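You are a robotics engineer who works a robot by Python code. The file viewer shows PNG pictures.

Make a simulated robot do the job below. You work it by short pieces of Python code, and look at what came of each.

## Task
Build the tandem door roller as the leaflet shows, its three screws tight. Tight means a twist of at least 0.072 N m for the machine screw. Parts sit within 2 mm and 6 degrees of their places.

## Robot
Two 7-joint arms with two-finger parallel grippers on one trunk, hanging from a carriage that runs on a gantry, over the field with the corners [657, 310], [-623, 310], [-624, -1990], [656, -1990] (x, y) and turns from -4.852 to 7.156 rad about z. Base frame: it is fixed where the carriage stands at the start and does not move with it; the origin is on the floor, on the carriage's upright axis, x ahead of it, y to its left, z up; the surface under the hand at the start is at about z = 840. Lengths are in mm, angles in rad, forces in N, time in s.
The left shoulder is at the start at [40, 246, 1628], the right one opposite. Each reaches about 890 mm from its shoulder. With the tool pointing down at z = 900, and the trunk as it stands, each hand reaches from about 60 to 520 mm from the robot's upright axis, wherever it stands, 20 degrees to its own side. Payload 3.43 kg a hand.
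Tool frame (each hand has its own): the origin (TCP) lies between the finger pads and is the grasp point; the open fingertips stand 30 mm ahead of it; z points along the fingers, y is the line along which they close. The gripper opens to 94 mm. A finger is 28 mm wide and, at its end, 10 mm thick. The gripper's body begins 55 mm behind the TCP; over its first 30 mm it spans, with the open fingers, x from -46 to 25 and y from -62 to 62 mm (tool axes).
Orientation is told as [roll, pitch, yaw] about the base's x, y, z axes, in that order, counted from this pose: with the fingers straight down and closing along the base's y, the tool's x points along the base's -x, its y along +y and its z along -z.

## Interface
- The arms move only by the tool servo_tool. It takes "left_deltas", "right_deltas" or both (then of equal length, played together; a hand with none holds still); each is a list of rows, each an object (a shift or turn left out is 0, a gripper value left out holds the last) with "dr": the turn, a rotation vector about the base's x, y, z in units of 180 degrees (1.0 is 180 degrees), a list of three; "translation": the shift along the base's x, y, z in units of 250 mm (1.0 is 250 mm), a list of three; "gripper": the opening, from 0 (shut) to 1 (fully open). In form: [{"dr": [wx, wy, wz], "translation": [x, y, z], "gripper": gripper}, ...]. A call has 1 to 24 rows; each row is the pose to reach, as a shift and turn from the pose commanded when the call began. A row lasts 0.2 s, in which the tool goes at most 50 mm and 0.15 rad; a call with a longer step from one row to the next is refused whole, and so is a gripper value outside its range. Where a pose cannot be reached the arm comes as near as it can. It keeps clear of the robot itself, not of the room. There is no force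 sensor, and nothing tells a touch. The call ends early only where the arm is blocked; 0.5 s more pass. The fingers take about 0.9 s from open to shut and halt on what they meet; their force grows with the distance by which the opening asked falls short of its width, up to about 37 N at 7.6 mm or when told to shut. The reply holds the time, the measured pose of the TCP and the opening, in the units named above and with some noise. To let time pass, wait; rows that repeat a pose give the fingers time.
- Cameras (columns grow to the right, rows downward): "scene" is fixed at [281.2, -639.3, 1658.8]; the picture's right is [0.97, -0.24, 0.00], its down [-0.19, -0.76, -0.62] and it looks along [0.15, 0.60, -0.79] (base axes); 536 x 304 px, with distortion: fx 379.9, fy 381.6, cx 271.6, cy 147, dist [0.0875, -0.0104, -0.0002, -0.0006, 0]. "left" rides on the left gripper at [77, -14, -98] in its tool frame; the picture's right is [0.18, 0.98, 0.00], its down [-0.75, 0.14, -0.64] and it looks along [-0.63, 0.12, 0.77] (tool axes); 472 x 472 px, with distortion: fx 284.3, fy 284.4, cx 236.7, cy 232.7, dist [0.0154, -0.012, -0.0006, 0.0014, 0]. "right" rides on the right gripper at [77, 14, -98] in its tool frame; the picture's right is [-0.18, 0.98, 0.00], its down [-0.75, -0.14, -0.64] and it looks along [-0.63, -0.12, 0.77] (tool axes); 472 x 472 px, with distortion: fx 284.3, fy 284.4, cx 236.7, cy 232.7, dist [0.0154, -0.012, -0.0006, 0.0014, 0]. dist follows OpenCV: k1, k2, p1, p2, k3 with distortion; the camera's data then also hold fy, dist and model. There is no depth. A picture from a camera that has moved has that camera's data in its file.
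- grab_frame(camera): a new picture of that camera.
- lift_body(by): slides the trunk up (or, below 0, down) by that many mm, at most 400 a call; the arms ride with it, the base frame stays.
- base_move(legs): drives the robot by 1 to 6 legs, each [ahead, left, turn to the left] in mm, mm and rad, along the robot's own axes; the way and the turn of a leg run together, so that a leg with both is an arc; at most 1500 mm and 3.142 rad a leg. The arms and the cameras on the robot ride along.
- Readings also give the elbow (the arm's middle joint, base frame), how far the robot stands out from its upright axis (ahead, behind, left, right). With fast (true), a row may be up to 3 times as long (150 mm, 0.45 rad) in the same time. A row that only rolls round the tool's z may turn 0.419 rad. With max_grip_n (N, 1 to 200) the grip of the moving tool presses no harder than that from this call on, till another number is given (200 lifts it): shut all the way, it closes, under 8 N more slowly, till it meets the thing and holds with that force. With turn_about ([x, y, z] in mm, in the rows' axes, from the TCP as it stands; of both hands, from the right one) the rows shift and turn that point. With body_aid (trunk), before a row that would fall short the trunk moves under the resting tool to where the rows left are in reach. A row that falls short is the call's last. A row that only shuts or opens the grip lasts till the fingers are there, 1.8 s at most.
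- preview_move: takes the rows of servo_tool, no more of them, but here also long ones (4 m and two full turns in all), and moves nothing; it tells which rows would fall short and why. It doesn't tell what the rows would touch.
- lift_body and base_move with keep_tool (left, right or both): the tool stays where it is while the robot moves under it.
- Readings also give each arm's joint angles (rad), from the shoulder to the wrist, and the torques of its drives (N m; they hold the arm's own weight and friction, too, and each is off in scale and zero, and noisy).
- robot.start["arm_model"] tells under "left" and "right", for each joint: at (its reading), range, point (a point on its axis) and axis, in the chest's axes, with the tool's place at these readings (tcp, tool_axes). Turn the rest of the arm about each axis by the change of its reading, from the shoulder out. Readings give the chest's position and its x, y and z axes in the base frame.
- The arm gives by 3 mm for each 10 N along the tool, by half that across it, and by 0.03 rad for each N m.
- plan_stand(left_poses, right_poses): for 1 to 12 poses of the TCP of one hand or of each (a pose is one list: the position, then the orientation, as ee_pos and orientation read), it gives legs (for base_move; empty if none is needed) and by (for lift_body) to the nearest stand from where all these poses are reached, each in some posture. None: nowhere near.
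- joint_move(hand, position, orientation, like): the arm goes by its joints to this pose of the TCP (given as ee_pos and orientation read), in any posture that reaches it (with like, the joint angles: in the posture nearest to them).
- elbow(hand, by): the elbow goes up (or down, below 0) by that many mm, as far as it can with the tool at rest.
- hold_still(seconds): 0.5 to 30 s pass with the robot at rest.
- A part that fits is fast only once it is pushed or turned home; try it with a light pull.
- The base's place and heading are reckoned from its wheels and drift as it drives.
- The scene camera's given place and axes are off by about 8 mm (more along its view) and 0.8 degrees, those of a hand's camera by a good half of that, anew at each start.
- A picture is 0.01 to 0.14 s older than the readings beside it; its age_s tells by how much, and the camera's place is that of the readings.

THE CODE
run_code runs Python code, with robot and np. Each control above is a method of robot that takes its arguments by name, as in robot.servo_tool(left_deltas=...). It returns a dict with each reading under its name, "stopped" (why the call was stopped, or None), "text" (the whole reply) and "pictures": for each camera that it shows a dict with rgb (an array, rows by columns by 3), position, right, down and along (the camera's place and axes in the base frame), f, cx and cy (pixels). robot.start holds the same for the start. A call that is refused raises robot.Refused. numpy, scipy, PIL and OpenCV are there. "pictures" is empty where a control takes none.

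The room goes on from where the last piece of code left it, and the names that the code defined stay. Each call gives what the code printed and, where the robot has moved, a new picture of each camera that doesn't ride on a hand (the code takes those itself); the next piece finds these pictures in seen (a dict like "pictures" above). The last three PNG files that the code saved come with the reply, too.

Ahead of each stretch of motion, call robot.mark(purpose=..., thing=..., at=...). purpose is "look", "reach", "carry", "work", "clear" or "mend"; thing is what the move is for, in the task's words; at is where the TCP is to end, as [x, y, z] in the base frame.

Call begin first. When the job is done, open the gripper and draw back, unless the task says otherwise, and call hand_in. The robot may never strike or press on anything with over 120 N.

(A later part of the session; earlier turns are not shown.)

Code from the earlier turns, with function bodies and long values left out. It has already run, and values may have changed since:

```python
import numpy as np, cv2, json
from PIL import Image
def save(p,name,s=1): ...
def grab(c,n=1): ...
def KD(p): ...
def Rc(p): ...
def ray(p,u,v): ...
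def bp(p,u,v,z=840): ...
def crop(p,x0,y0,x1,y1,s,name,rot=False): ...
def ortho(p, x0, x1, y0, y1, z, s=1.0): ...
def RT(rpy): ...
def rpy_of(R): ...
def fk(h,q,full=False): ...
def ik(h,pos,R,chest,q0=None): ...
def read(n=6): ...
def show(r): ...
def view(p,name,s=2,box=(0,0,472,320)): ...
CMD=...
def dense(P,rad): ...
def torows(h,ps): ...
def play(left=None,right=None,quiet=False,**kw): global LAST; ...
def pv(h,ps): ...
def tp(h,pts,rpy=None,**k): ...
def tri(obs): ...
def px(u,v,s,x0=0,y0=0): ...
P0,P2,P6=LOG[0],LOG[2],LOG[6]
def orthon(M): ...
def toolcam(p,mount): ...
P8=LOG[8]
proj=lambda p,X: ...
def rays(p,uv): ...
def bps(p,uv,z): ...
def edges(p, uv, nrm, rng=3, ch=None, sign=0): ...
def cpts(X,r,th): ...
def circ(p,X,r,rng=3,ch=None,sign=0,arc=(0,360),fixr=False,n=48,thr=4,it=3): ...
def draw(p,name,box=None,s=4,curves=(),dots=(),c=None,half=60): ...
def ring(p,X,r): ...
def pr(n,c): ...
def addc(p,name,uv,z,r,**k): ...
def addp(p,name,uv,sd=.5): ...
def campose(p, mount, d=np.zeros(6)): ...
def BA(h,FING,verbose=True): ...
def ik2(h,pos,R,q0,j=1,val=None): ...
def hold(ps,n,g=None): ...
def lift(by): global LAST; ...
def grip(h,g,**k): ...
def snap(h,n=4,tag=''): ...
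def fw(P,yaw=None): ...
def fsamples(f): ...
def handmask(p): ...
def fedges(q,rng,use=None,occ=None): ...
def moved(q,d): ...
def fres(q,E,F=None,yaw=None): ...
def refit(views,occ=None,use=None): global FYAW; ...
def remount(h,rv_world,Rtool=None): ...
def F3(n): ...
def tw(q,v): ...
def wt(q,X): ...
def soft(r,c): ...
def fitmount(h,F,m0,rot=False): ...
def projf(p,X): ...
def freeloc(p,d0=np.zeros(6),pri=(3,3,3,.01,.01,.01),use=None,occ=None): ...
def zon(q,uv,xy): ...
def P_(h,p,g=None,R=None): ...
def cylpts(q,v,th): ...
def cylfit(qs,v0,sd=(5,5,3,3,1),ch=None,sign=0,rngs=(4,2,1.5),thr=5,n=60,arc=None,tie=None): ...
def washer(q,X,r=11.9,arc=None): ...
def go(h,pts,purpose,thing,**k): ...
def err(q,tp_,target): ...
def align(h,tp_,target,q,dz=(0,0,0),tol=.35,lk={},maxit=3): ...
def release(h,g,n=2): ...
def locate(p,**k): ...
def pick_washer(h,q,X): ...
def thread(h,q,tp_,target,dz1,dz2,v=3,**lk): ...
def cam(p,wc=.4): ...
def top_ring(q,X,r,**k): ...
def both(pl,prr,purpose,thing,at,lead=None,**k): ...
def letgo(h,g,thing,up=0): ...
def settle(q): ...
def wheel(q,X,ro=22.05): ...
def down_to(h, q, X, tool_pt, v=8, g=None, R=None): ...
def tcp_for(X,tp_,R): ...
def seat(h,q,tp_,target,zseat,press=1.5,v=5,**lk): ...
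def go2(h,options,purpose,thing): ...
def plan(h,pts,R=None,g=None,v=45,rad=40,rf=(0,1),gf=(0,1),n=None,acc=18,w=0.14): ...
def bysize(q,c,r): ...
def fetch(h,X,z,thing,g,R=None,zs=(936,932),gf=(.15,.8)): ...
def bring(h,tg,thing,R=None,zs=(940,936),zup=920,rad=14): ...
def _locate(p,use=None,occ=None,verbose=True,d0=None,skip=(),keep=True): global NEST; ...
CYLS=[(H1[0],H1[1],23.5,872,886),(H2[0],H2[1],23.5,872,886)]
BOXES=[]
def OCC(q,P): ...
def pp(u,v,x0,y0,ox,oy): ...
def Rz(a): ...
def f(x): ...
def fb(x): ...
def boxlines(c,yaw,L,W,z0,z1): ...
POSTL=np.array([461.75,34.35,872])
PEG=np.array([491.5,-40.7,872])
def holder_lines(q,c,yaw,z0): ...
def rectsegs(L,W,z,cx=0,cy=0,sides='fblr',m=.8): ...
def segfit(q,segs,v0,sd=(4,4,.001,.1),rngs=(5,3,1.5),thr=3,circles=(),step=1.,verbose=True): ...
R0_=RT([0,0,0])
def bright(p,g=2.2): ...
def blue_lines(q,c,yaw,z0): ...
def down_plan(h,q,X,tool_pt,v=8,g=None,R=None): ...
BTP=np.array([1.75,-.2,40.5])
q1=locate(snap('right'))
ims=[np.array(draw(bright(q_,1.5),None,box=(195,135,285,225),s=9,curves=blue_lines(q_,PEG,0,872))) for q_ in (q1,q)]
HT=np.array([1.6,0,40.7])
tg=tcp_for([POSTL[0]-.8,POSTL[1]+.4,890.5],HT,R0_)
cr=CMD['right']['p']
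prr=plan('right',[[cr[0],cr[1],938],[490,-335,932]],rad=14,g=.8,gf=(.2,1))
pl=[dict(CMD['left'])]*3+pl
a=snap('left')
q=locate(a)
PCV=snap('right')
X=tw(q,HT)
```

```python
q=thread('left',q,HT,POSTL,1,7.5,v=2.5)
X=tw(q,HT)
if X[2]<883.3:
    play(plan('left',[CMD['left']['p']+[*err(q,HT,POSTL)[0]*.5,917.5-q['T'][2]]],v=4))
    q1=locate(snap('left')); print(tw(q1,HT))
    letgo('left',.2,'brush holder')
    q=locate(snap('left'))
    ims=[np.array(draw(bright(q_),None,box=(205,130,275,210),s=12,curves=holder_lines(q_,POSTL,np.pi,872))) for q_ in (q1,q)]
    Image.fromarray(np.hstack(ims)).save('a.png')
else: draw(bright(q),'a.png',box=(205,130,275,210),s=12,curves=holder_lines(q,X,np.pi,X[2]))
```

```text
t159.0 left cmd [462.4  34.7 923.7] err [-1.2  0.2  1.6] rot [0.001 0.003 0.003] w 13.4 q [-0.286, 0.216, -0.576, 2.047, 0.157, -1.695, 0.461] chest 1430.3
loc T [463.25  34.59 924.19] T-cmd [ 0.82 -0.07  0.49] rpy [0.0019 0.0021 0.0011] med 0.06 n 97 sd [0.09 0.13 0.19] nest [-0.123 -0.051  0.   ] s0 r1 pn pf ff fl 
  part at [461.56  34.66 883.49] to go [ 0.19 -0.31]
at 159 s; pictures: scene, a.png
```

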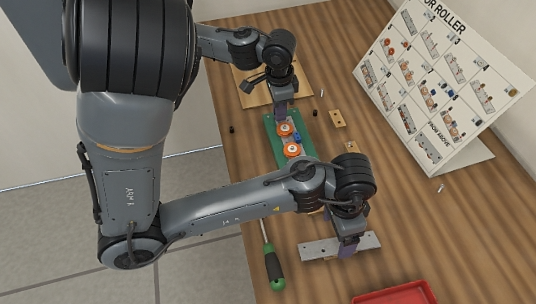

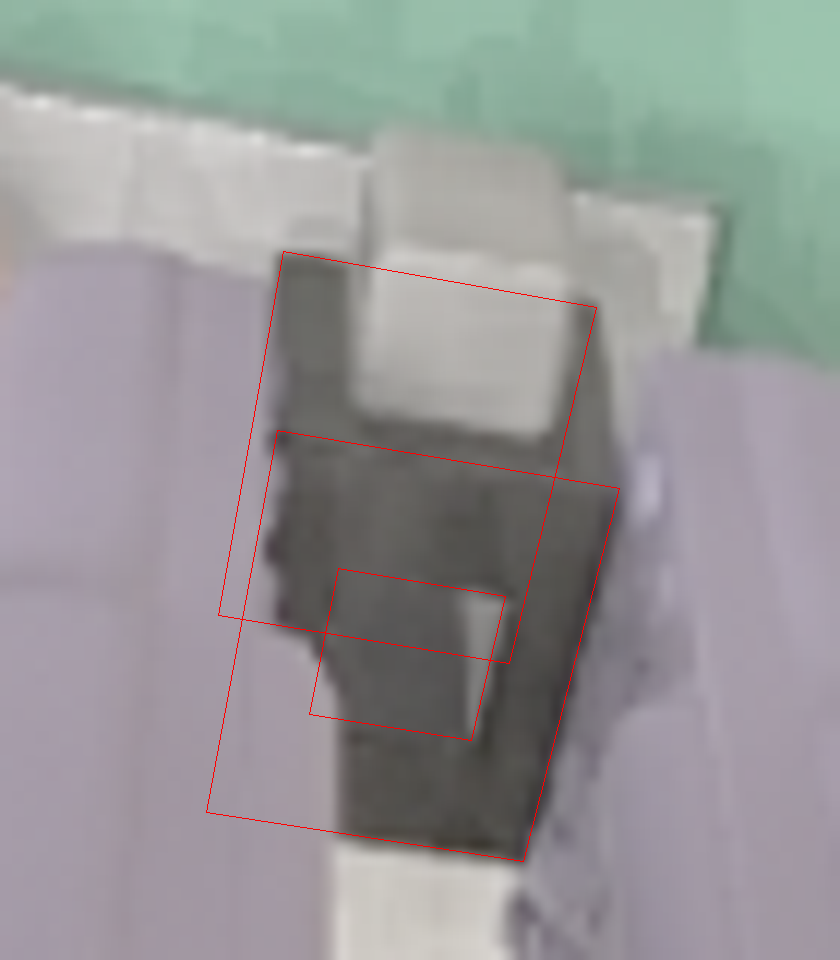

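```python
play(plan('left',[CMD['left']['p']+[*err(q,HT,POSTL)[0]*.5,917.4-q['T'][2]]],v=3))
q1=locate(snap('left')); print(tw(q1,HT))
if q1['T'][2]<919:
    letgo('left',.2,'brush holder')
q=locate(snap('left'))
ims=[np.array(draw(bright(q_),None,box=(205,130,275,210),s=12,curves=holder_lines(q_,POSTL,np.pi,872))) for q_ in (q1,q)]
Image.fromarray(np.hstack(ims)).save('a.png')
print('spacerA',bp(cam(P8),*px(1668,1148,4),855.6),bp(cam(P0),*px(597,437,2),855.6))
```

```text
t160.1 left cmd [462.5  34.5 916.9] err [-0.6 -0.7 -0.1] rot [-0.001  0.003  0.001] w 13.4 q [-0.286, 0.211, -0.572, 2.028, 0.157, -1.677, 0.457] chest 1430.3
loc T [463.68  34.67 917.51] T-cmd [1.17 0.17 0.6 ] rpy [0.0005 0.0015 0.001 ] med 0.06 n 96 sd [0.11 0.12 0.19] nest [-0.186 -0.035  0.001] s0 r1 pn pf ff fl 
[462.0254612   34.68614782 876.81656894]
loc T [463.48  35.63 916.41] T-cmd [ 0.96  1.14 -0.5 ] rpy [0.003  0.0028 0.0014] med 0.07 n 100 sd [0.09 0.11 0.15] nest [-0.259 -0.048  0.001] s0 r1 pn pf pl ff fl 
spacerA [486.62993836 419.5776508  855.6       ] [487.72705949 419.07928104 855.6       ]
at 161 s; pictures: scene, a.png
```

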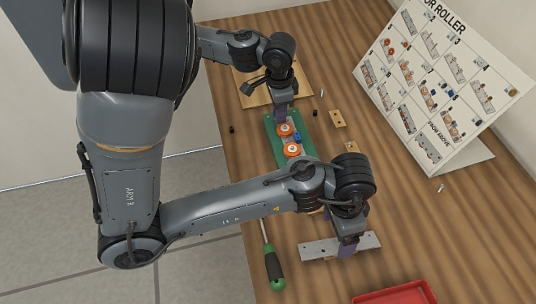

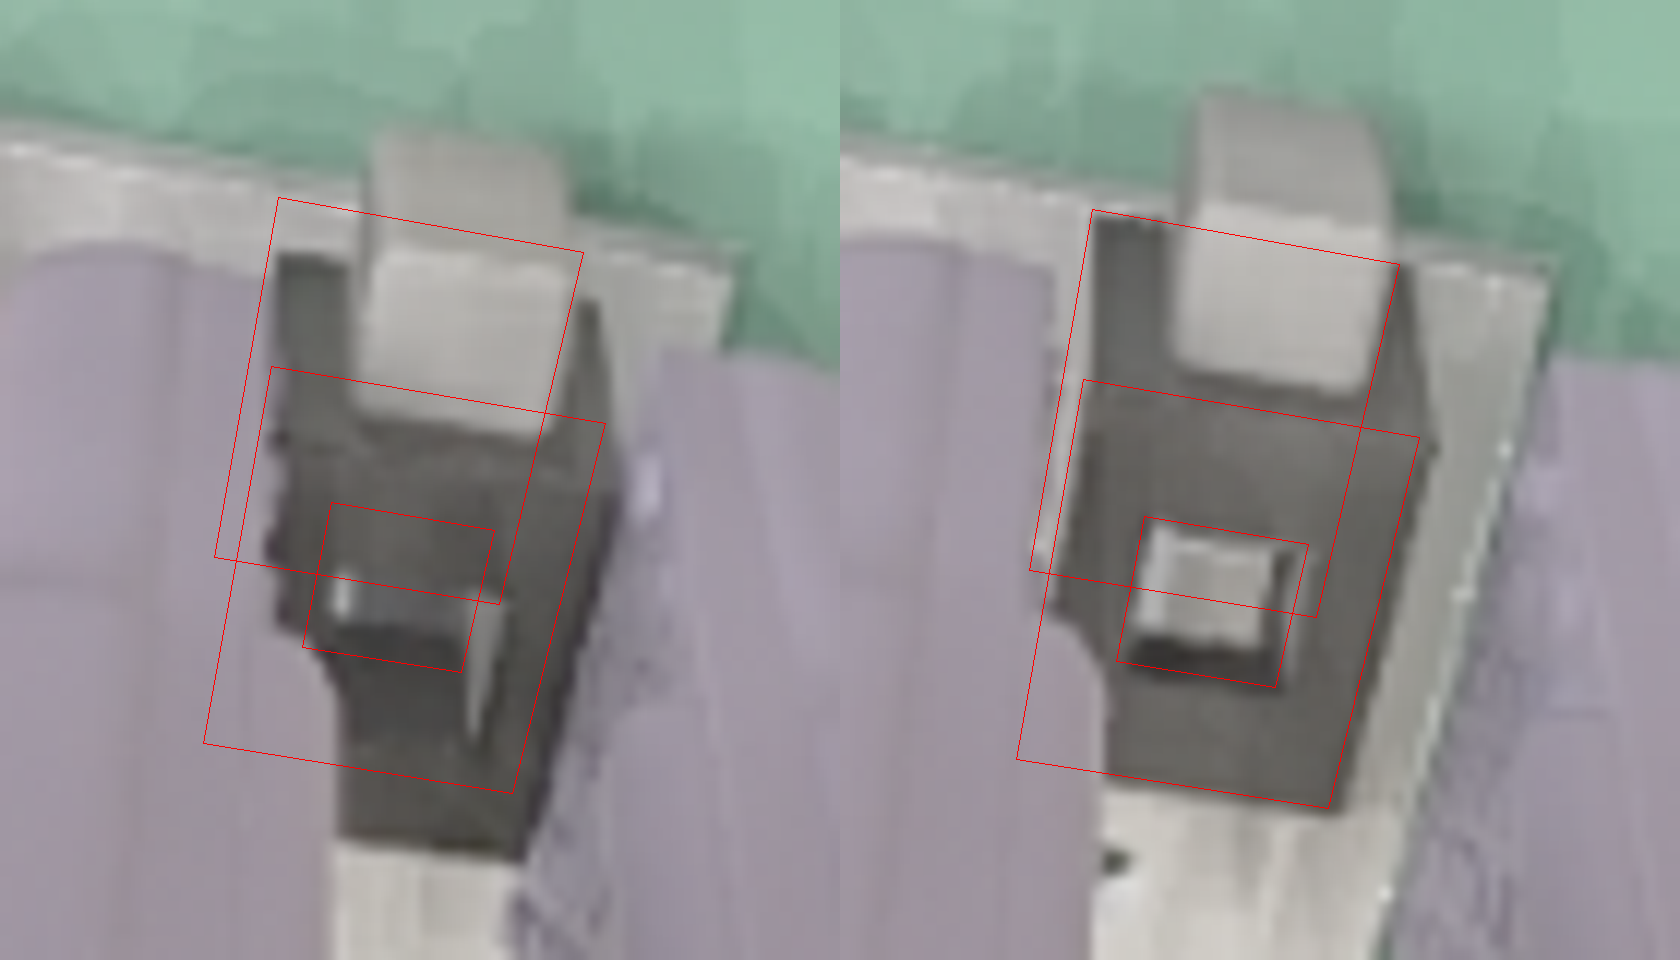

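```python
from PIL import Image
s=robot.grab_frame(camera='scene')['pictures']['scene']
Image.fromarray(s['rgb']).resize((1608,912),Image.LANCZOS).save('s.png')
pl_=snap('left'); pr_=snap('right')
Image.fromarray(np.clip(pl_['rgb'],0,255).astype('uint8')).resize((944,944),Image.LANCZOS).save('l.png')
Image.fromarray(np.clip(pr_['rgb'],0,255).astype('uint8')).resize((944,944),Image.LANCZOS).save('r.png')
```

```text
at 161 s; pictures: s.png, l.png, r.png
```

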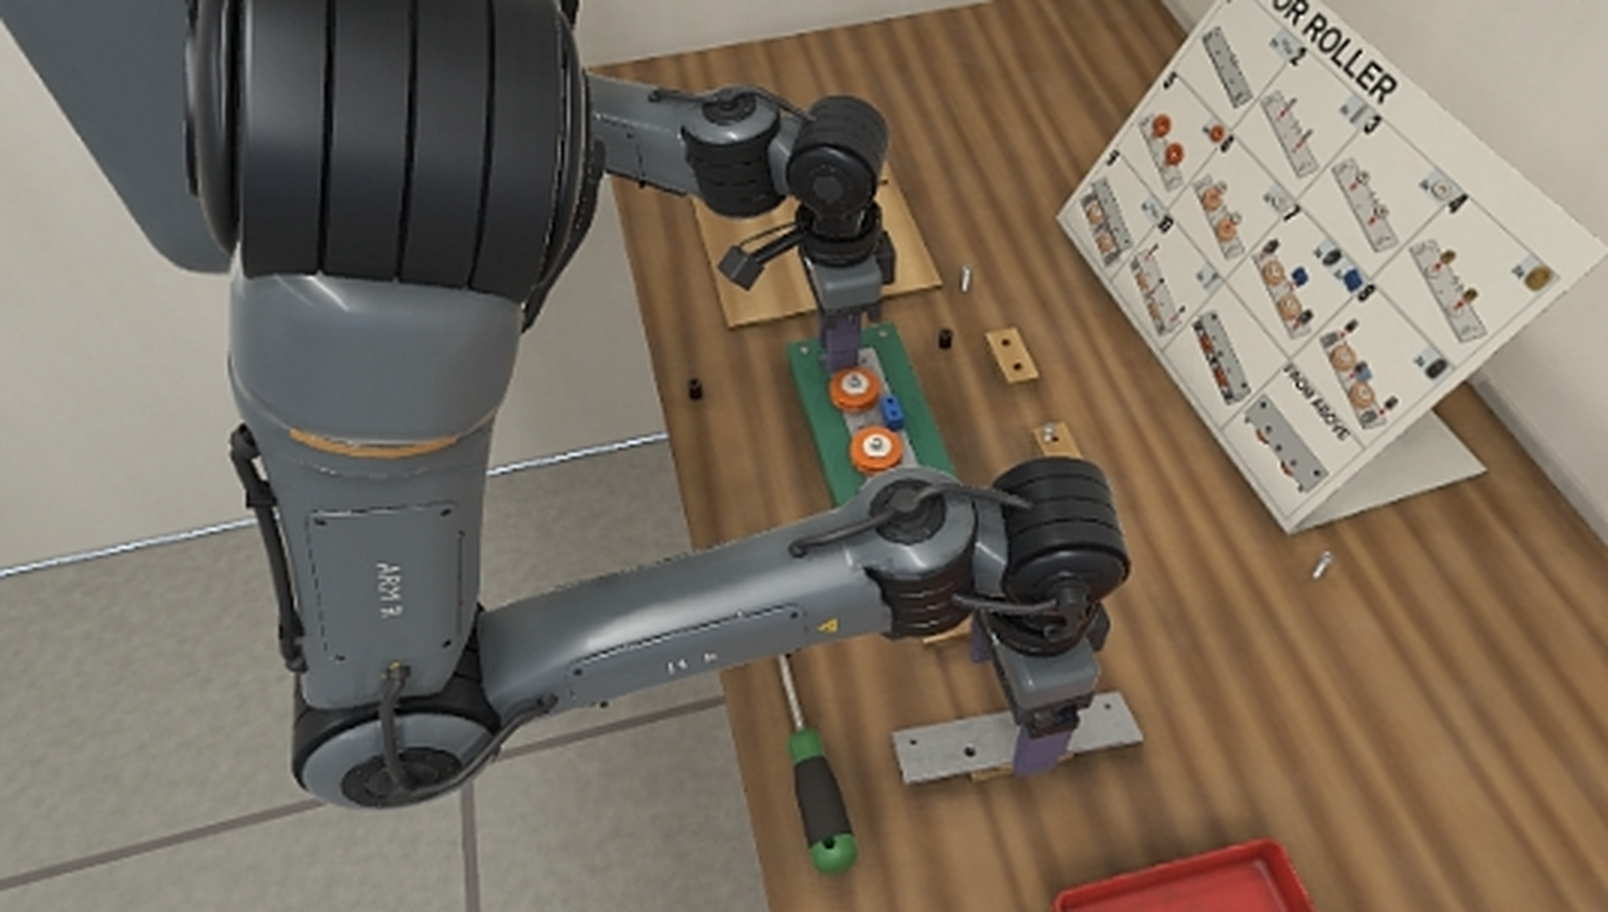

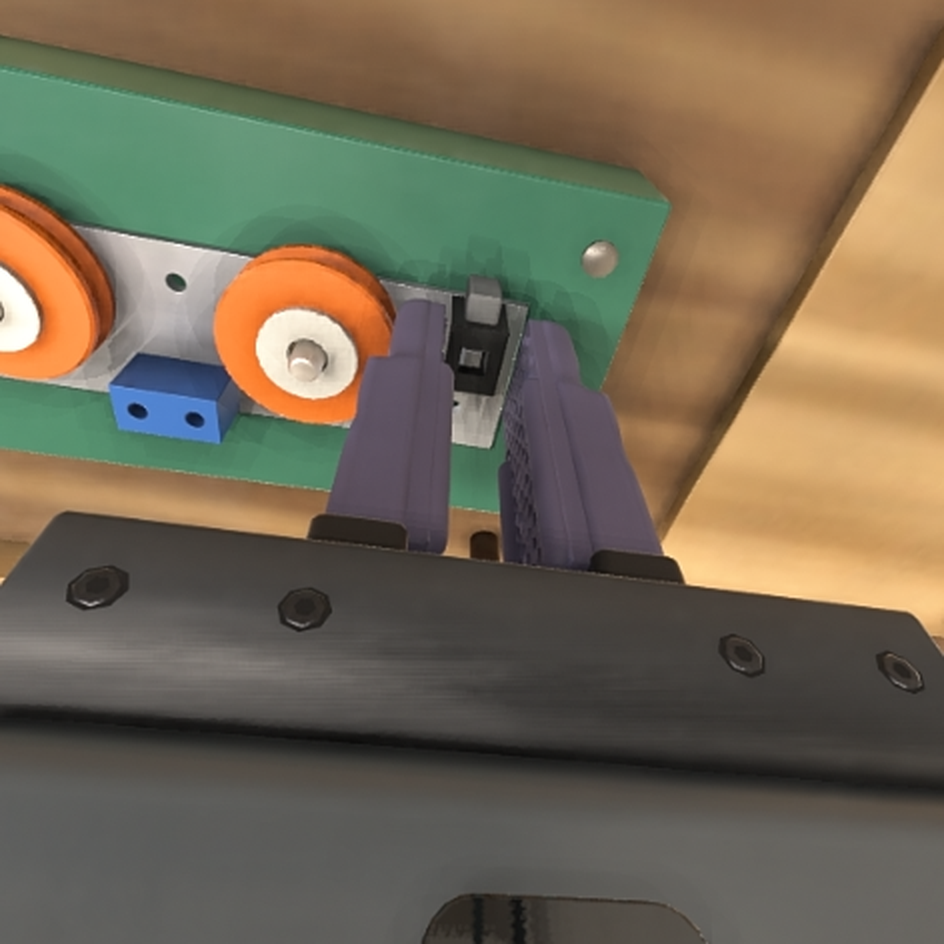

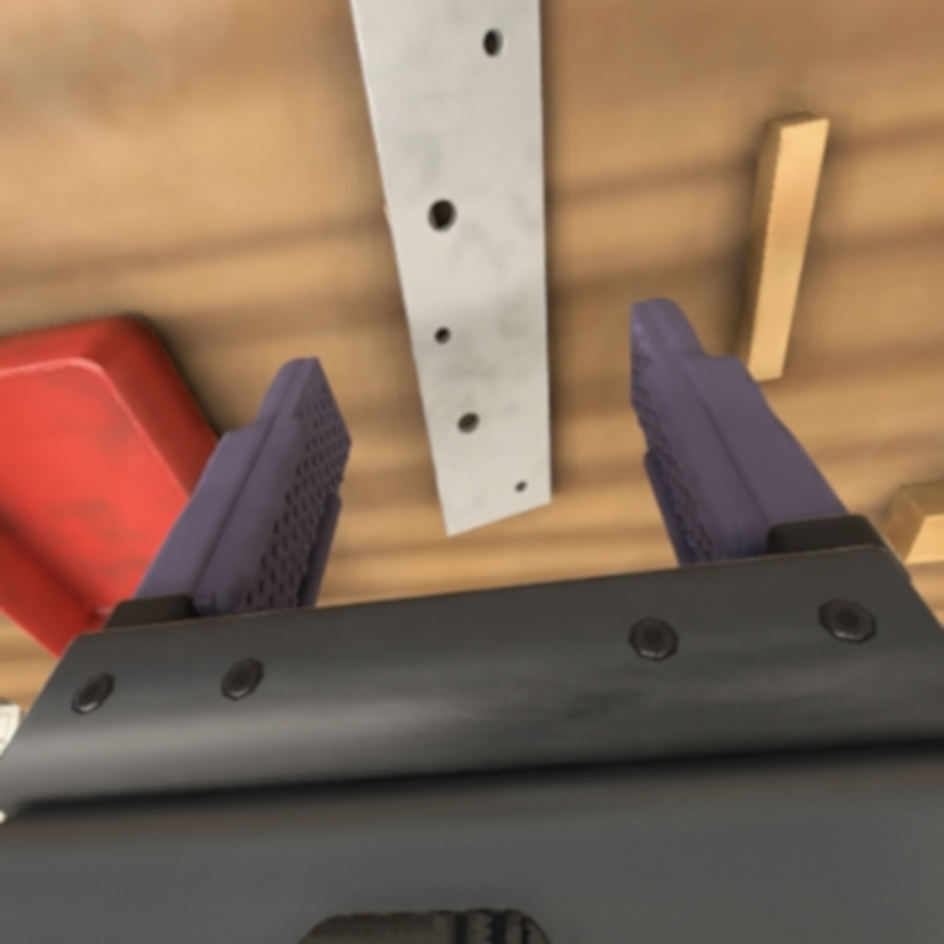

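```python
BOXES.append((445,472,26,42,872,889))
SB=np.array([576.3,61.6,855.6]); SC=np.array([329.7,62.5,855.6]); SA=np.array([487,419.3,855.6])
fetch('left',[SB[0]+2,SB[1]],896,'spacer',0.26,zs=(936,932),gf=(.3,.8))
q=cam(snap('left')); PSB=q
v,D=cylfit([q],[SB[0],SB[1],855.6,838.5,6.32],sd=(3,3,.3,.3,.1))
print(wt(q,[v[0],v[1],v[2]]))
draw(bright(q,1.6),'a.png',s=7,c=projf(q,SB)[0],curves=[(ring(q,[v[0],v[1],v[2]],v[4]),'red'),(ring(q,[v[0],v[1],v[3]],v[4]),'red')],dots=[(D[0][2],'cyan')])
view(q,'b.png')
```

```text
t162.8 left cmd [578.3  61.6 896. ] err [ 0.6  1.7 -1.3] rot [0.001 0.005 0.001] w 23.3 q [-0.068, 0.035, -0.347, 1.721, 0.119, -1.649, 0.236] chest 1430.3
cyl [575.36  61.94 855.55 838.59   6.44] sd [0.1  0.04 0.24 0.26 0.05] med 0.12 [60]
[ 2.85666515 -0.14846693 40.02460673]
at 163 s; pictures: scene, a.png, b.png
```

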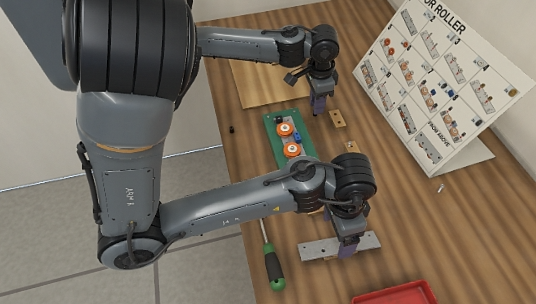

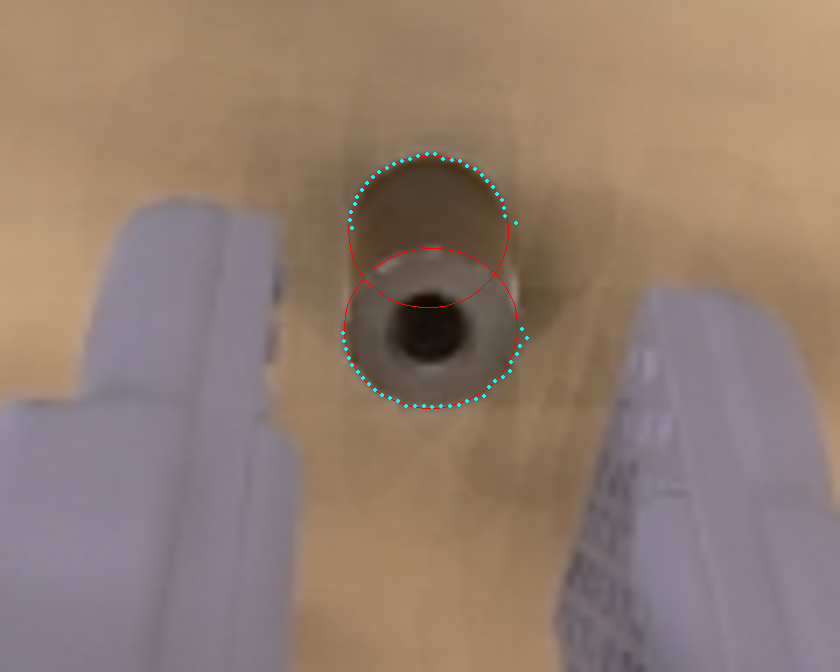

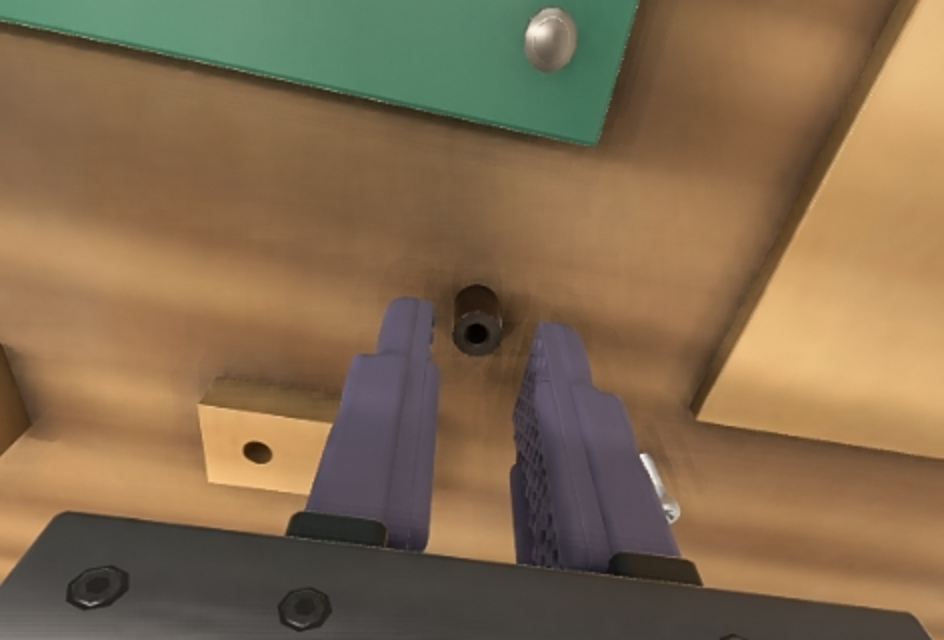

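```python
robot.mark(purpose='reach',thing='spacer',at=[578.3,61.8,883])
down_to('left',q,[v[0],v[1],855.6],[2.5,0,27.5],v=8,g=.2)
grip('left',0,max_grip_n=15)
q=cam(snap('left')); PSB2=q
v2,D=cylfit([q],[v[0],v[1],855.6,838.5,6.35],sd=(3,3,.3,.3,.1),arc=(120,240))
c=circ(q,[v2[0],v2[1],855.6],2.9,ch=[1,1,1],sign=1); pr('bore',c); print(wt(q,c['X']))
print(wt(q,[v2[0],v2[1],v2[2]]),wt(q,[v2[0],v2[1],v2[3]]))
draw(bright(q,1.6),'a.png',s=7,c=projf(q,SB)[0],curves=[(ring(q,[v2[0],v2[1],v2[2]],v2[4]),'red'),(ring(q,[v2[0],v2[1],v2[3]],v2[4]),'red')],dots=[(D[0][2],'cyan'),(c['e'],'yellow')])
```

```text
t163.7 left cmd [577.8  61.5 883.5] err [ 0.2  1.1 -0.5] rot [0.001 0.005 0.001] w 19.0 q [-0.068, 0.031, -0.344, 1.686, 0.117, -1.616, 0.234] chest 1430.3
t164.7 left cmd [577.8  61.5 883.5] err [ 0.2  1.1 -0.5] rot [0.001 0.005 0.001] w 11.8 q [-0.068, 0.031, -0.344, 1.686, 0.117, -1.616, 0.234] chest 1430.3
cyl [575.07  61.88 855.6  838.49   6.33] sd [0.17 0.09 0.3  0.3  0.09] med 0.06 [17]
bore [574.79  61.97 855.6 ] r 2.83 med 0.09 n 44
[3.01538565e+00 2.12958990e-02 2.75961623e+01]
[ 2.73839294 -0.06752999 27.59478924] [ 2.66249046 -0.09529592 44.70353545]
at 165 s; pictures: scene, a.png
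```

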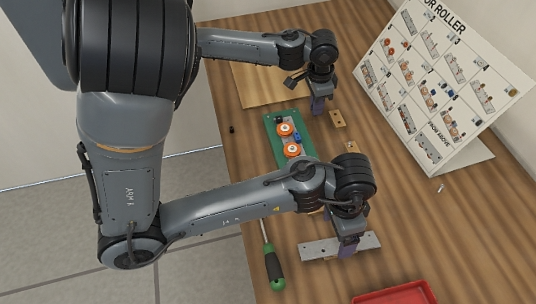

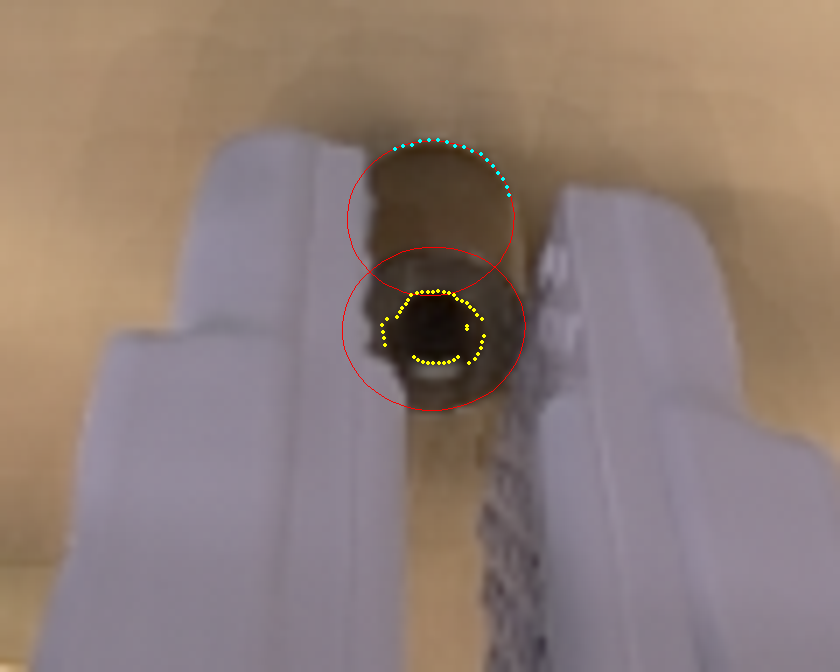

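```python
TPS=np.array([2.7,-.05,44.6]); R0=RT([0,0,0])
tg=tcp_for([*F3('s1')[:2],877],TPS,R0)+[-.7,0,0]
bring('left',tg,'spacer',R=R0,zs=(940,936),zup=925)
def spacer_in(q,TPS):
    X=tw(q,TPS); v,D=cylfit([q],[X[0],X[1],X[2]+17.05,X[2],6.33],sd=(2,2,.01,.01,.01),arc=(120,240),rngs=(3,2,1.5))
    c=circ(q,X+[0,0,17.05],2.85,ch=[1,1,1],sign=1,fixr=True,thr=1.5)
    print('bottom in tool',wt(q,[v[0],v[1],v[3]]).round(2),'bore in tool',wt(q,c['X']).round(2)); return wt(q,[v[0],v[1],v[3]]),D
q=locate(snap('left'),skip=('s1',)); PS1=q
t,D=spacer_in(q,TPS); print(err(q,TPS,F3('s1')))
X=tw(q,TPS)
draw(bright(q,1.4),'a.png',s=7,c=projf(q,X)[0],curves=[(ring(q,X,6.33),'red'),(ring(q,X+[0,0,17.05],6.33),'red'),(ring(q,F3('s1'),2.35),'lime')],dots=[(D[0][2],'cyan')])
draw(q,'b.png',s=3,dots=[(e[2],'red') for e in q['E']])
```

```text
t166.7 left cmd [ 488.7 -114.9  921.6] err [-0.5  0.5 -0.7] rot [0.003 0.005 0.003] w 11.8 q [0.017, 0.024, -0.908, 1.719, 0.206, -1.719, 0.71] chest 1430.3
loc T [ 487.99 -114.96  920.68] T-cmd [-0.7  -0.09 -0.92] rpy [0.004  0.0023 0.0025] med 0.08 n 143 sd [0.08 0.06 0.11] nest [-0.304 -0.086  0.002] s0 r3 r4 pn pf pr ff fr 
cyl [ 485.16 -114.97  893.13  876.08    6.33] sd [0.05 0.1  0.01 0.01 0.01] med 0.08 [16]
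bottom in tool [ 2.73 -0.18 44.6 ] bore in tool [ 2.43 -1.02 27.55]
(array([ 1.50081715, -0.07801601]), array([ 485.18374486, -114.83870824,  876.08494418]))
at 167 s; pictures: scene, a.png, b.png
```

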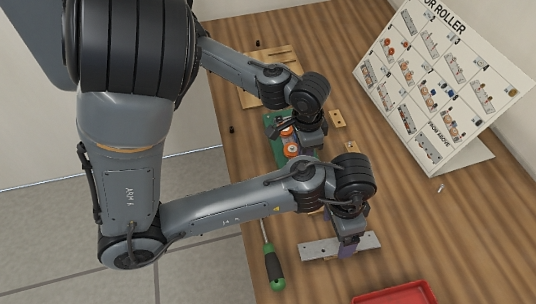

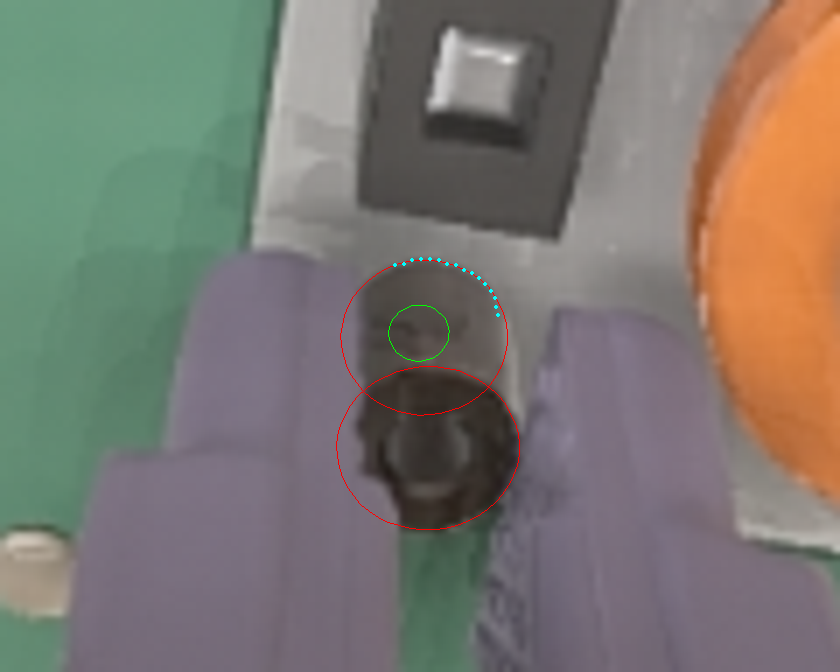

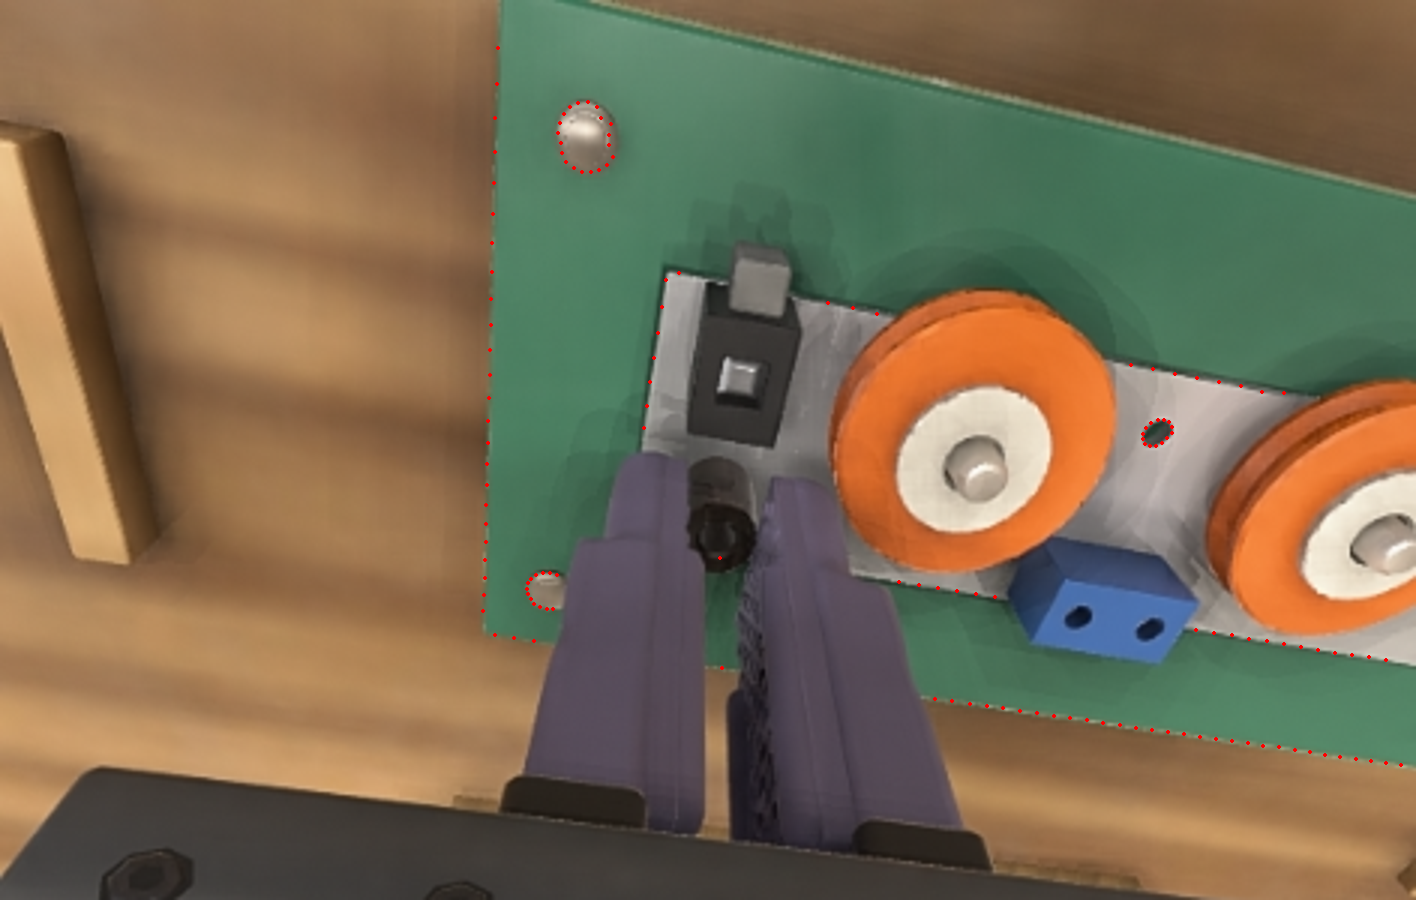

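```python
TPS=np.array([2.73,-.1,44.6])
robot.mark(purpose='carry',thing='spacer',at=[490.2,-115,917.5])
q=thread('left',q,TPS,F3('s1'),1.5,3.6,skip=('s1',))
t,D=spacer_in(q,TPS)
```

```text
t167.3 left cmd [ 490.2 -114.9  918. ] err [-0.2 -0.   0.5] rot [ 0.002  0.005 -0.   ] w 11.8 q [0.019, 0.019, -0.901, 1.707, 0.202, -1.712, 0.705] chest 1430.3
loc T [ 490.51 -115.37  918.35] T-cmd [ 0.3  -0.48  0.35] rpy [0.003  0.0032 0.0023] med 0.06 n 142 sd [0.08 0.06 0.11] nest [-0.33  -0.065  0.003] s0 r3 r4 pn pf pr ff fr 
  part at [ 487.64 -115.35  873.76] to go [-0.96  0.43]
cyl [ 487.66 -115.35  890.81  873.76    6.33] sd [0.05 0.08 0.01 0.01 0.01] med 0.04 [16]
bottom in tool [ 2.72 -0.1  44.6 ] bore in tool [ 2.52 -1.03 27.55]
at 167 s; pictures: scene
```

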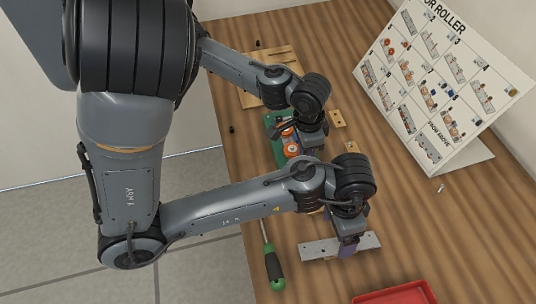

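```python
e,X=err(q,TPS,F3('s1'))
play(left=plan('left',[CMD['left']['p']+[*(e*.75),-.5],CMD['left']['p']+[*(e*.75),-1.6]],v=1.2,rad=.3))
q=locate(snap('left'),skip=('s1',)); t,D=spacer_in(q,TPS); print(err(q,TPS,F3('s1')))
```

```text
t168.0 left cmd [ 489.5 -114.6  916.4] err [-0.6  1.4  0.8] rot [ 0.002  0.004 -0.   ] w 11.8 q [0.017, 0.021, -0.899, 1.707, 0.202, -1.709, 0.703] chest 1430.3
loc T [ 490.13 -114.13  917.04] T-cmd [0.63 0.45 0.64] rpy [0.0031 0.0032 0.0013] med 0.08 n 144 sd [0.07 0.06 0.11] nest [-0.32  -0.103  0.001] s0 r3 r4 pn pf pr ff fr 
cyl [ 487.27 -114.04  889.5   872.45    6.33] sd [0.05 0.08 0.01 0.01 0.01] med 0.1 [17]
bottom in tool [ 2.72 -0.05 44.6 ] bore in tool [ 2.76 -1.11 27.55]
(array([-0.56889856, -0.8240709 ]), array([ 487.25346057, -114.09265335,  872.44524458]))
at 168 s; pictures: scene
```

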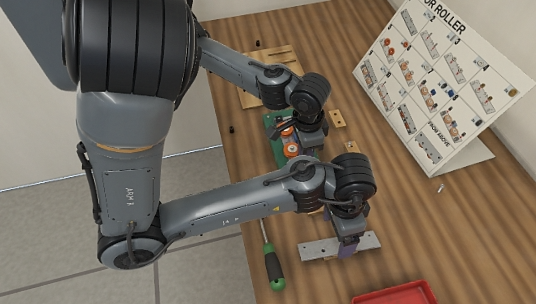

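```python
e,X=err(q,TPS,F3('s1'))
play(left=plan('left',[CMD['left']['p']+[*(e*.8),0],CMD['left']['p']+[*(e*.8),-.6]],v=1.2,rad=.2))
q=locate(snap('left'),skip=('s1',)); t,D=spacer_in(q,TPS); print(err(q,TPS,F3('s1')))
```

```text
t168.5 left cmd [ 489.  -115.2  915.8] err [-0.2  0.1  1.6] rot [ 0.002  0.004 -0.   ] w 11.8 q [0.017, 0.019, -0.902, 1.705, 0.204, -1.709, 0.705] chest 1430.3
loc T [ 489.88 -115.13  917.06] T-cmd [0.84 0.11 1.26] rpy [0.0029 0.0027 0.0014] med 0.08 n 138 sd [0.08 0.06 0.11] nest [-0.309 -0.112  0.002] s0 r3 r4 pn pf pr ff fr 
cyl [ 487.05 -115.06  889.52  872.47    6.33] sd [0.05 0.08 0.01 0.01 0.01] med 0.09 [17]
bottom in tool [ 2.71 -0.06 44.6 ] bore in tool [ 2.74 -1.09 27.55]
(array([-0.3474229 ,  0.18460571]), array([ 487.03198492, -115.10132995,  872.46555891]))
at 169 s; pictures: scene
```

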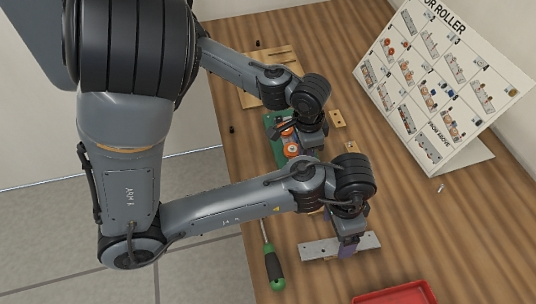

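```python
robot.mark(purpose='work',thing='spacer',at=[488.6,-115.2,915])
play(left=plan('left',[CMD['left']['p']+[-.5,.05,0],CMD['left']['p']+[-.5,.05,-.8]],v=1.5,rad=.2))
q=locate(snap('left'),skip=('s1',)); t,D=spacer_in(q,TPS); print(err(q,TPS,F3('s1')))
letgo('left',.2,'spacer',up=0)
def spacer_at(q,X,name='a.png'):
    v,D=cylfit([q],[X[0],X[1],889.05,872,6.33],sd=(2,2,.01,.01,.01),arc=(110,250),rngs=(3,2,1.5))
    c=circ(q,[v[0],v[1],889.05],2.85,ch=[1,1,1],sign=1,thr=1.5); pr('bore',c)
    print('bottom off',(v[:2]-X[:2]).round(2),'bore off',(c['X'][:2]-X[:2]).round(2))
    draw(bright(q,1.6),name,s=7,c=projf(q,[X[0],X[1],880])[0],curves=[(ring(q,[X[0],X[1],872],6.33),'red'),(ring(q,[X[0],X[1],889.05],6.33),'red'),(ring(q,[X[0],X[1],889.05],2.85),'lime')],dots=[(D[0][2],'cyan'),(c['e'],'yellow')])
q=locate(snap('left'),skip=('s1',)); spacer_at(q,F3('s1'))
```

```text
t168.9 left cmd [ 488.5 -115.2  915. ] err [0.3 0.1 2.3] rot [ 0.002  0.004 -0.   ] w 11.8 q [0.017, 0.019, -0.901, 1.705, 0.204, -1.709, 0.705] chest 1430.4
loc T [ 489.95 -115.12  917.04] T-cmd [1.41 0.07 2.04] rpy [0.0026 0.0033 0.0014] med 0.08 n 139 sd [0.08 0.06 0.11] nest [-0.304 -0.107  0.002] s0 r3 r4 pn pf pr ff fr 
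cyl [ 487.08 -115.04  889.5   872.45    6.33] sd [0.05 0.08 0.01 0.01 0.01] med 0.06 [17]
bottom in tool [ 2.72e+00 -4.00e-02  4.46e+01] bore in tool [ 2.73 -1.09 27.55]
(array([-0.38918241,  0.18940845]), array([ 487.07374442, -115.10613269,  872.45141281]))
loc T [ 489.53 -115.7   914.79] T-cmd [ 0.99 -0.52 -0.21] rpy [ 0.0021 -0.0006  0.0024] med 0.06 n 124 sd [0.07 0.06 0.11] nest [-0.344 -0.096  0.002] s0 r3 pn pf pr ff fr 
cyl [ 487.41 -115.07  889.05  872.      6.33] sd [0.04 0.05 0.01 0.01 0.01] med 0.06 [24]
bore [ 487.51 -115.93  889.05] r 2.9 med 0.11 n 48
bottom off [ 0.72 -0.15] bore off [ 0.82 -1.01]
at 170 s; pictures: scene, a.png
```

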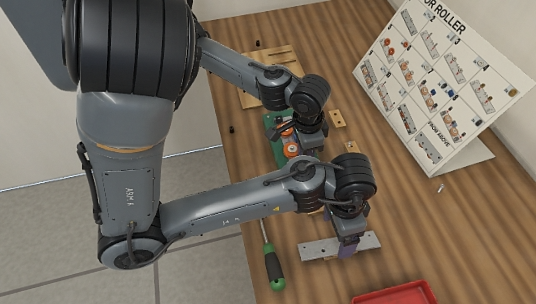

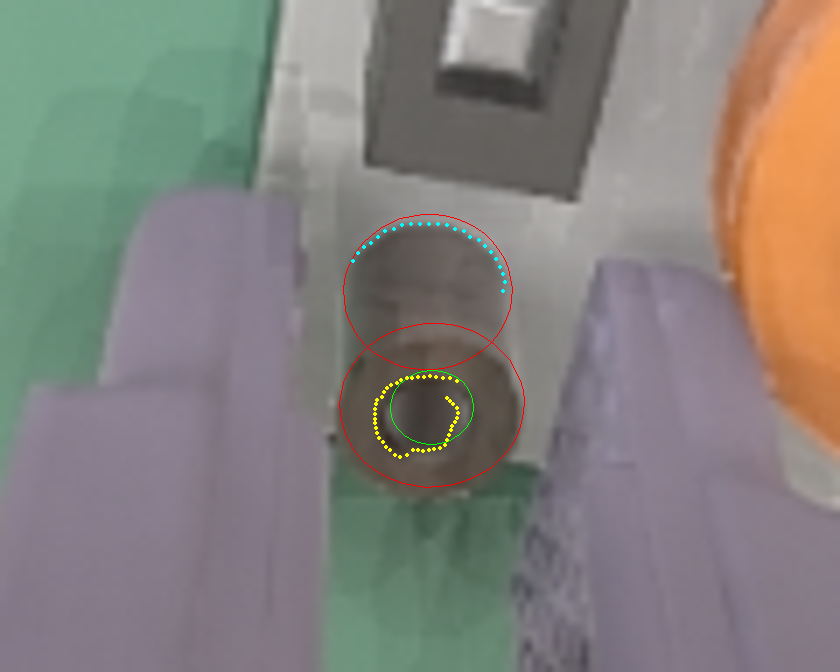

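```python
q=locate(snap('left',n=10),skip=('s1',)); X=F3('s1')
c=circ(q,[X[0]+.7,X[1]-.2,889.05],6.2,thr=1.5); pr('top',c); print(c['X']-X)
c2=circ(q,[X[0]+.7,X[1]-.2,872],6.2,thr=1.5,arc=(100,260)); pr('bot',c2); print(c2['X']-X)
draw(bright(q,1.6),'a.png',s=10,half=40,c=projf(q,[X[0],X[1],882])[0],dots=[(c['e'],'yellow'),(c2['e'],'cyan')])
draw(bright(q,1.6),'b.png',s=10,half=40,c=projf(q,[X[0],X[1],882])[0])
draw(q,'c.png',s=3,dots=[(e[2],'red') for e in q['E']])
```

```text
loc T [ 489.53 -115.7   914.8 ] T-cmd [ 0.99 -0.51 -0.2 ] rpy [ 0.002  -0.0005  0.0025] med 0.07 n 124 sd [0.07 0.06 0.11] nest [-0.348 -0.098  0.003] s0 r3 pn pf pr ff fr 
top [ 487.52 -115.02  889.05] r 6.34 med 0.13 n 46
[ 0.83271766 -0.10229263 17.05      ]
bot [ 487.21 -115.11  872.  ] r 6.16 med 0.05 n 21
[ 0.52294246 -0.19035739  0.        ]
at 170 s; pictures: a.png, b.png, c.png
```

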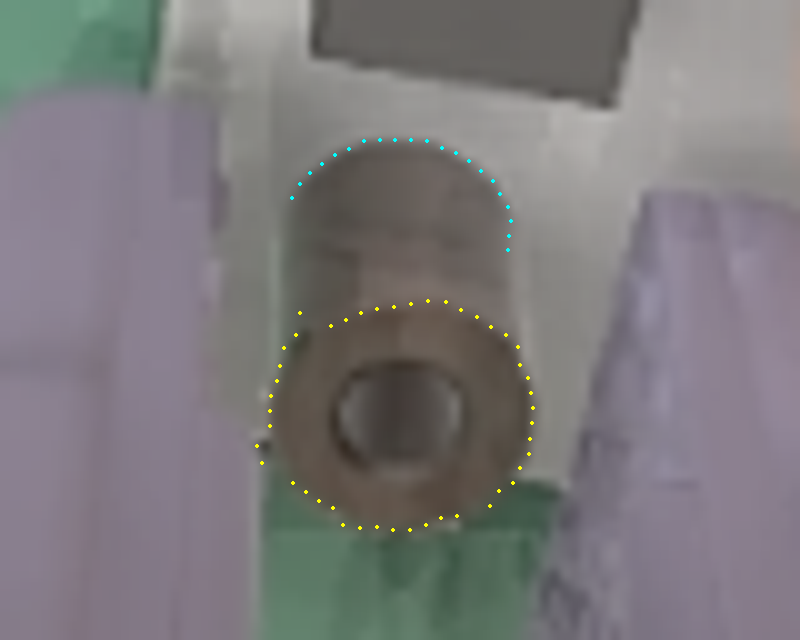

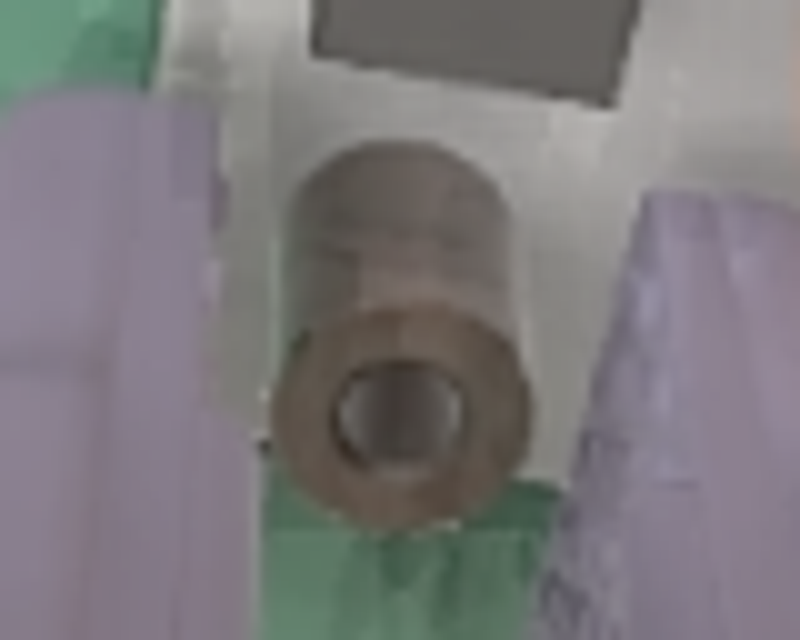

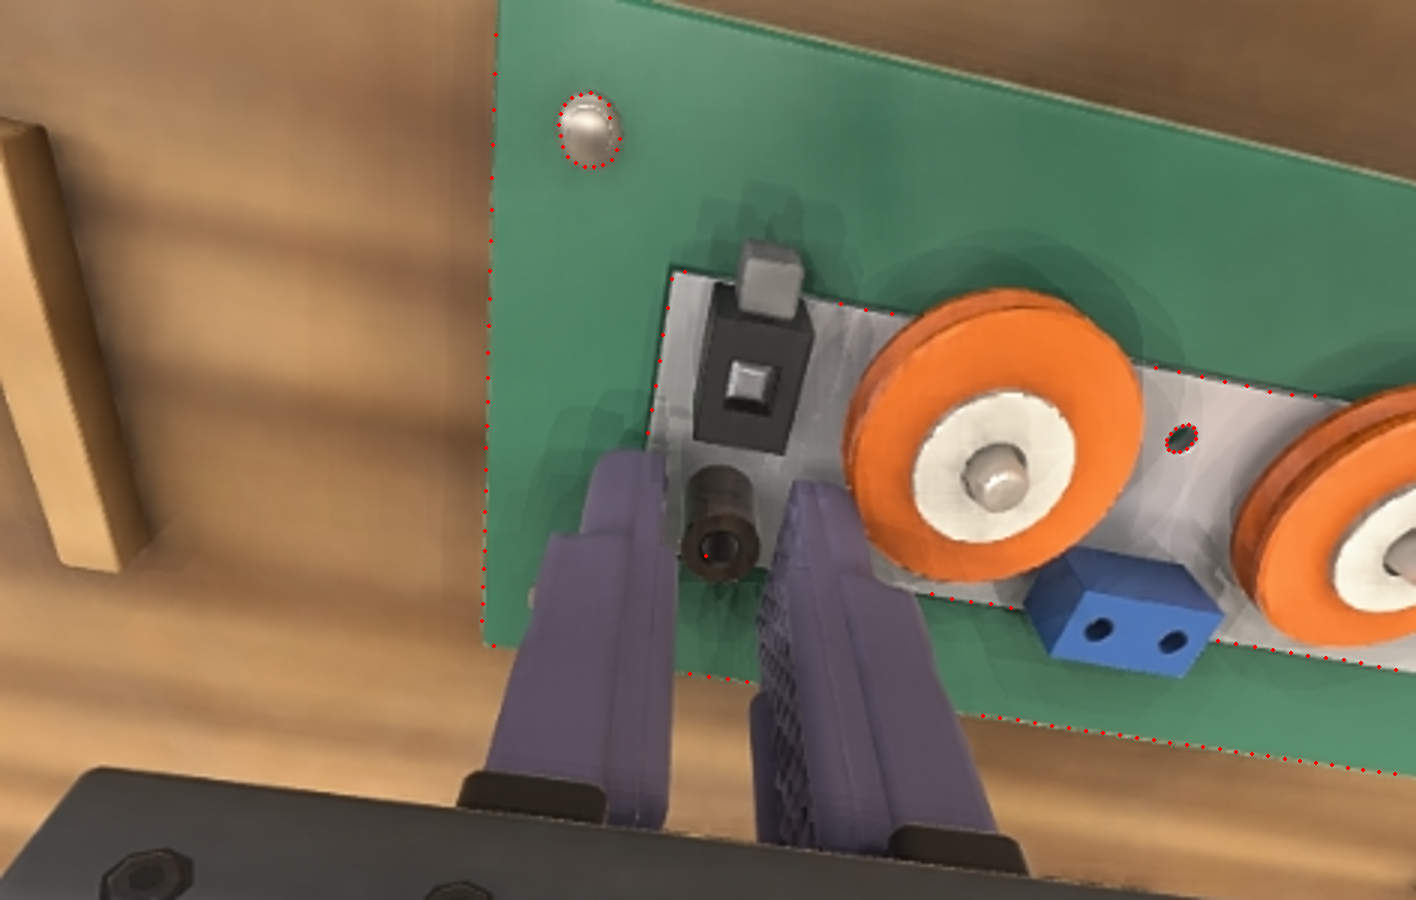

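```python
CYLS.append((487,-115,7.5,872,890))
c=CMD['left']['p']
opts=[([[c[0],c[1],zz],[SC[0]+2.5,SC[1],zz-10],[SC[0]+2.5,SC[1],896]],dict(rad=12,g=.26,gf=(.3,.8),R=R0)) for zz in (941,938)]
for pts,k in opts: print(tp('left',pts,[0,0,0],rad=12))
```

```text
every row is in reach
every row is in reach
at 170 s; pictures: scene
```

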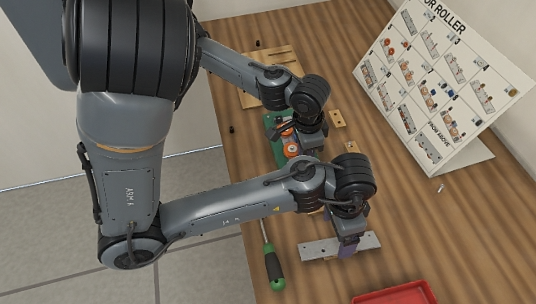

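```python
go2('left',opts,'reach','spacer')
q=cam(snap('left'))
v,D=cylfit([q],[SC[0],SC[1],855.8,838.5,6.35],sd=(3,3,.3,.3,.1))
print(wt(q,[v[0],v[1],v[2]]))
draw(bright(q,1.6),'a.png',s=7,c=projf(q,SC)[0],curves=[(ring(q,[v[0],v[1],v[2]],v[4]),'red'),(ring(q,[v[0],v[1],v[3]],v[4]),'red')],dots=[(D[0][2],'cyan')])
view(q,'b.png')
```

```text
t172.1 left cmd [332.2  62.5 896. ] err [-0.1 -0.1  0.7] rot [0.002 0.002 0.002] w 24.7 q [-0.497, 0.536, -0.798, 2.183, 0.302, -1.47, 0.632] chest 1430.3
cyl [330.26  62.94 855.56 838.76   6.45] sd [0.1  0.04 0.23 0.25 0.04] med 0.13 [60]
[ 2.32118671  0.82138597 40.19259874]
at 172 s; pictures: scene, a.png, b.png
```

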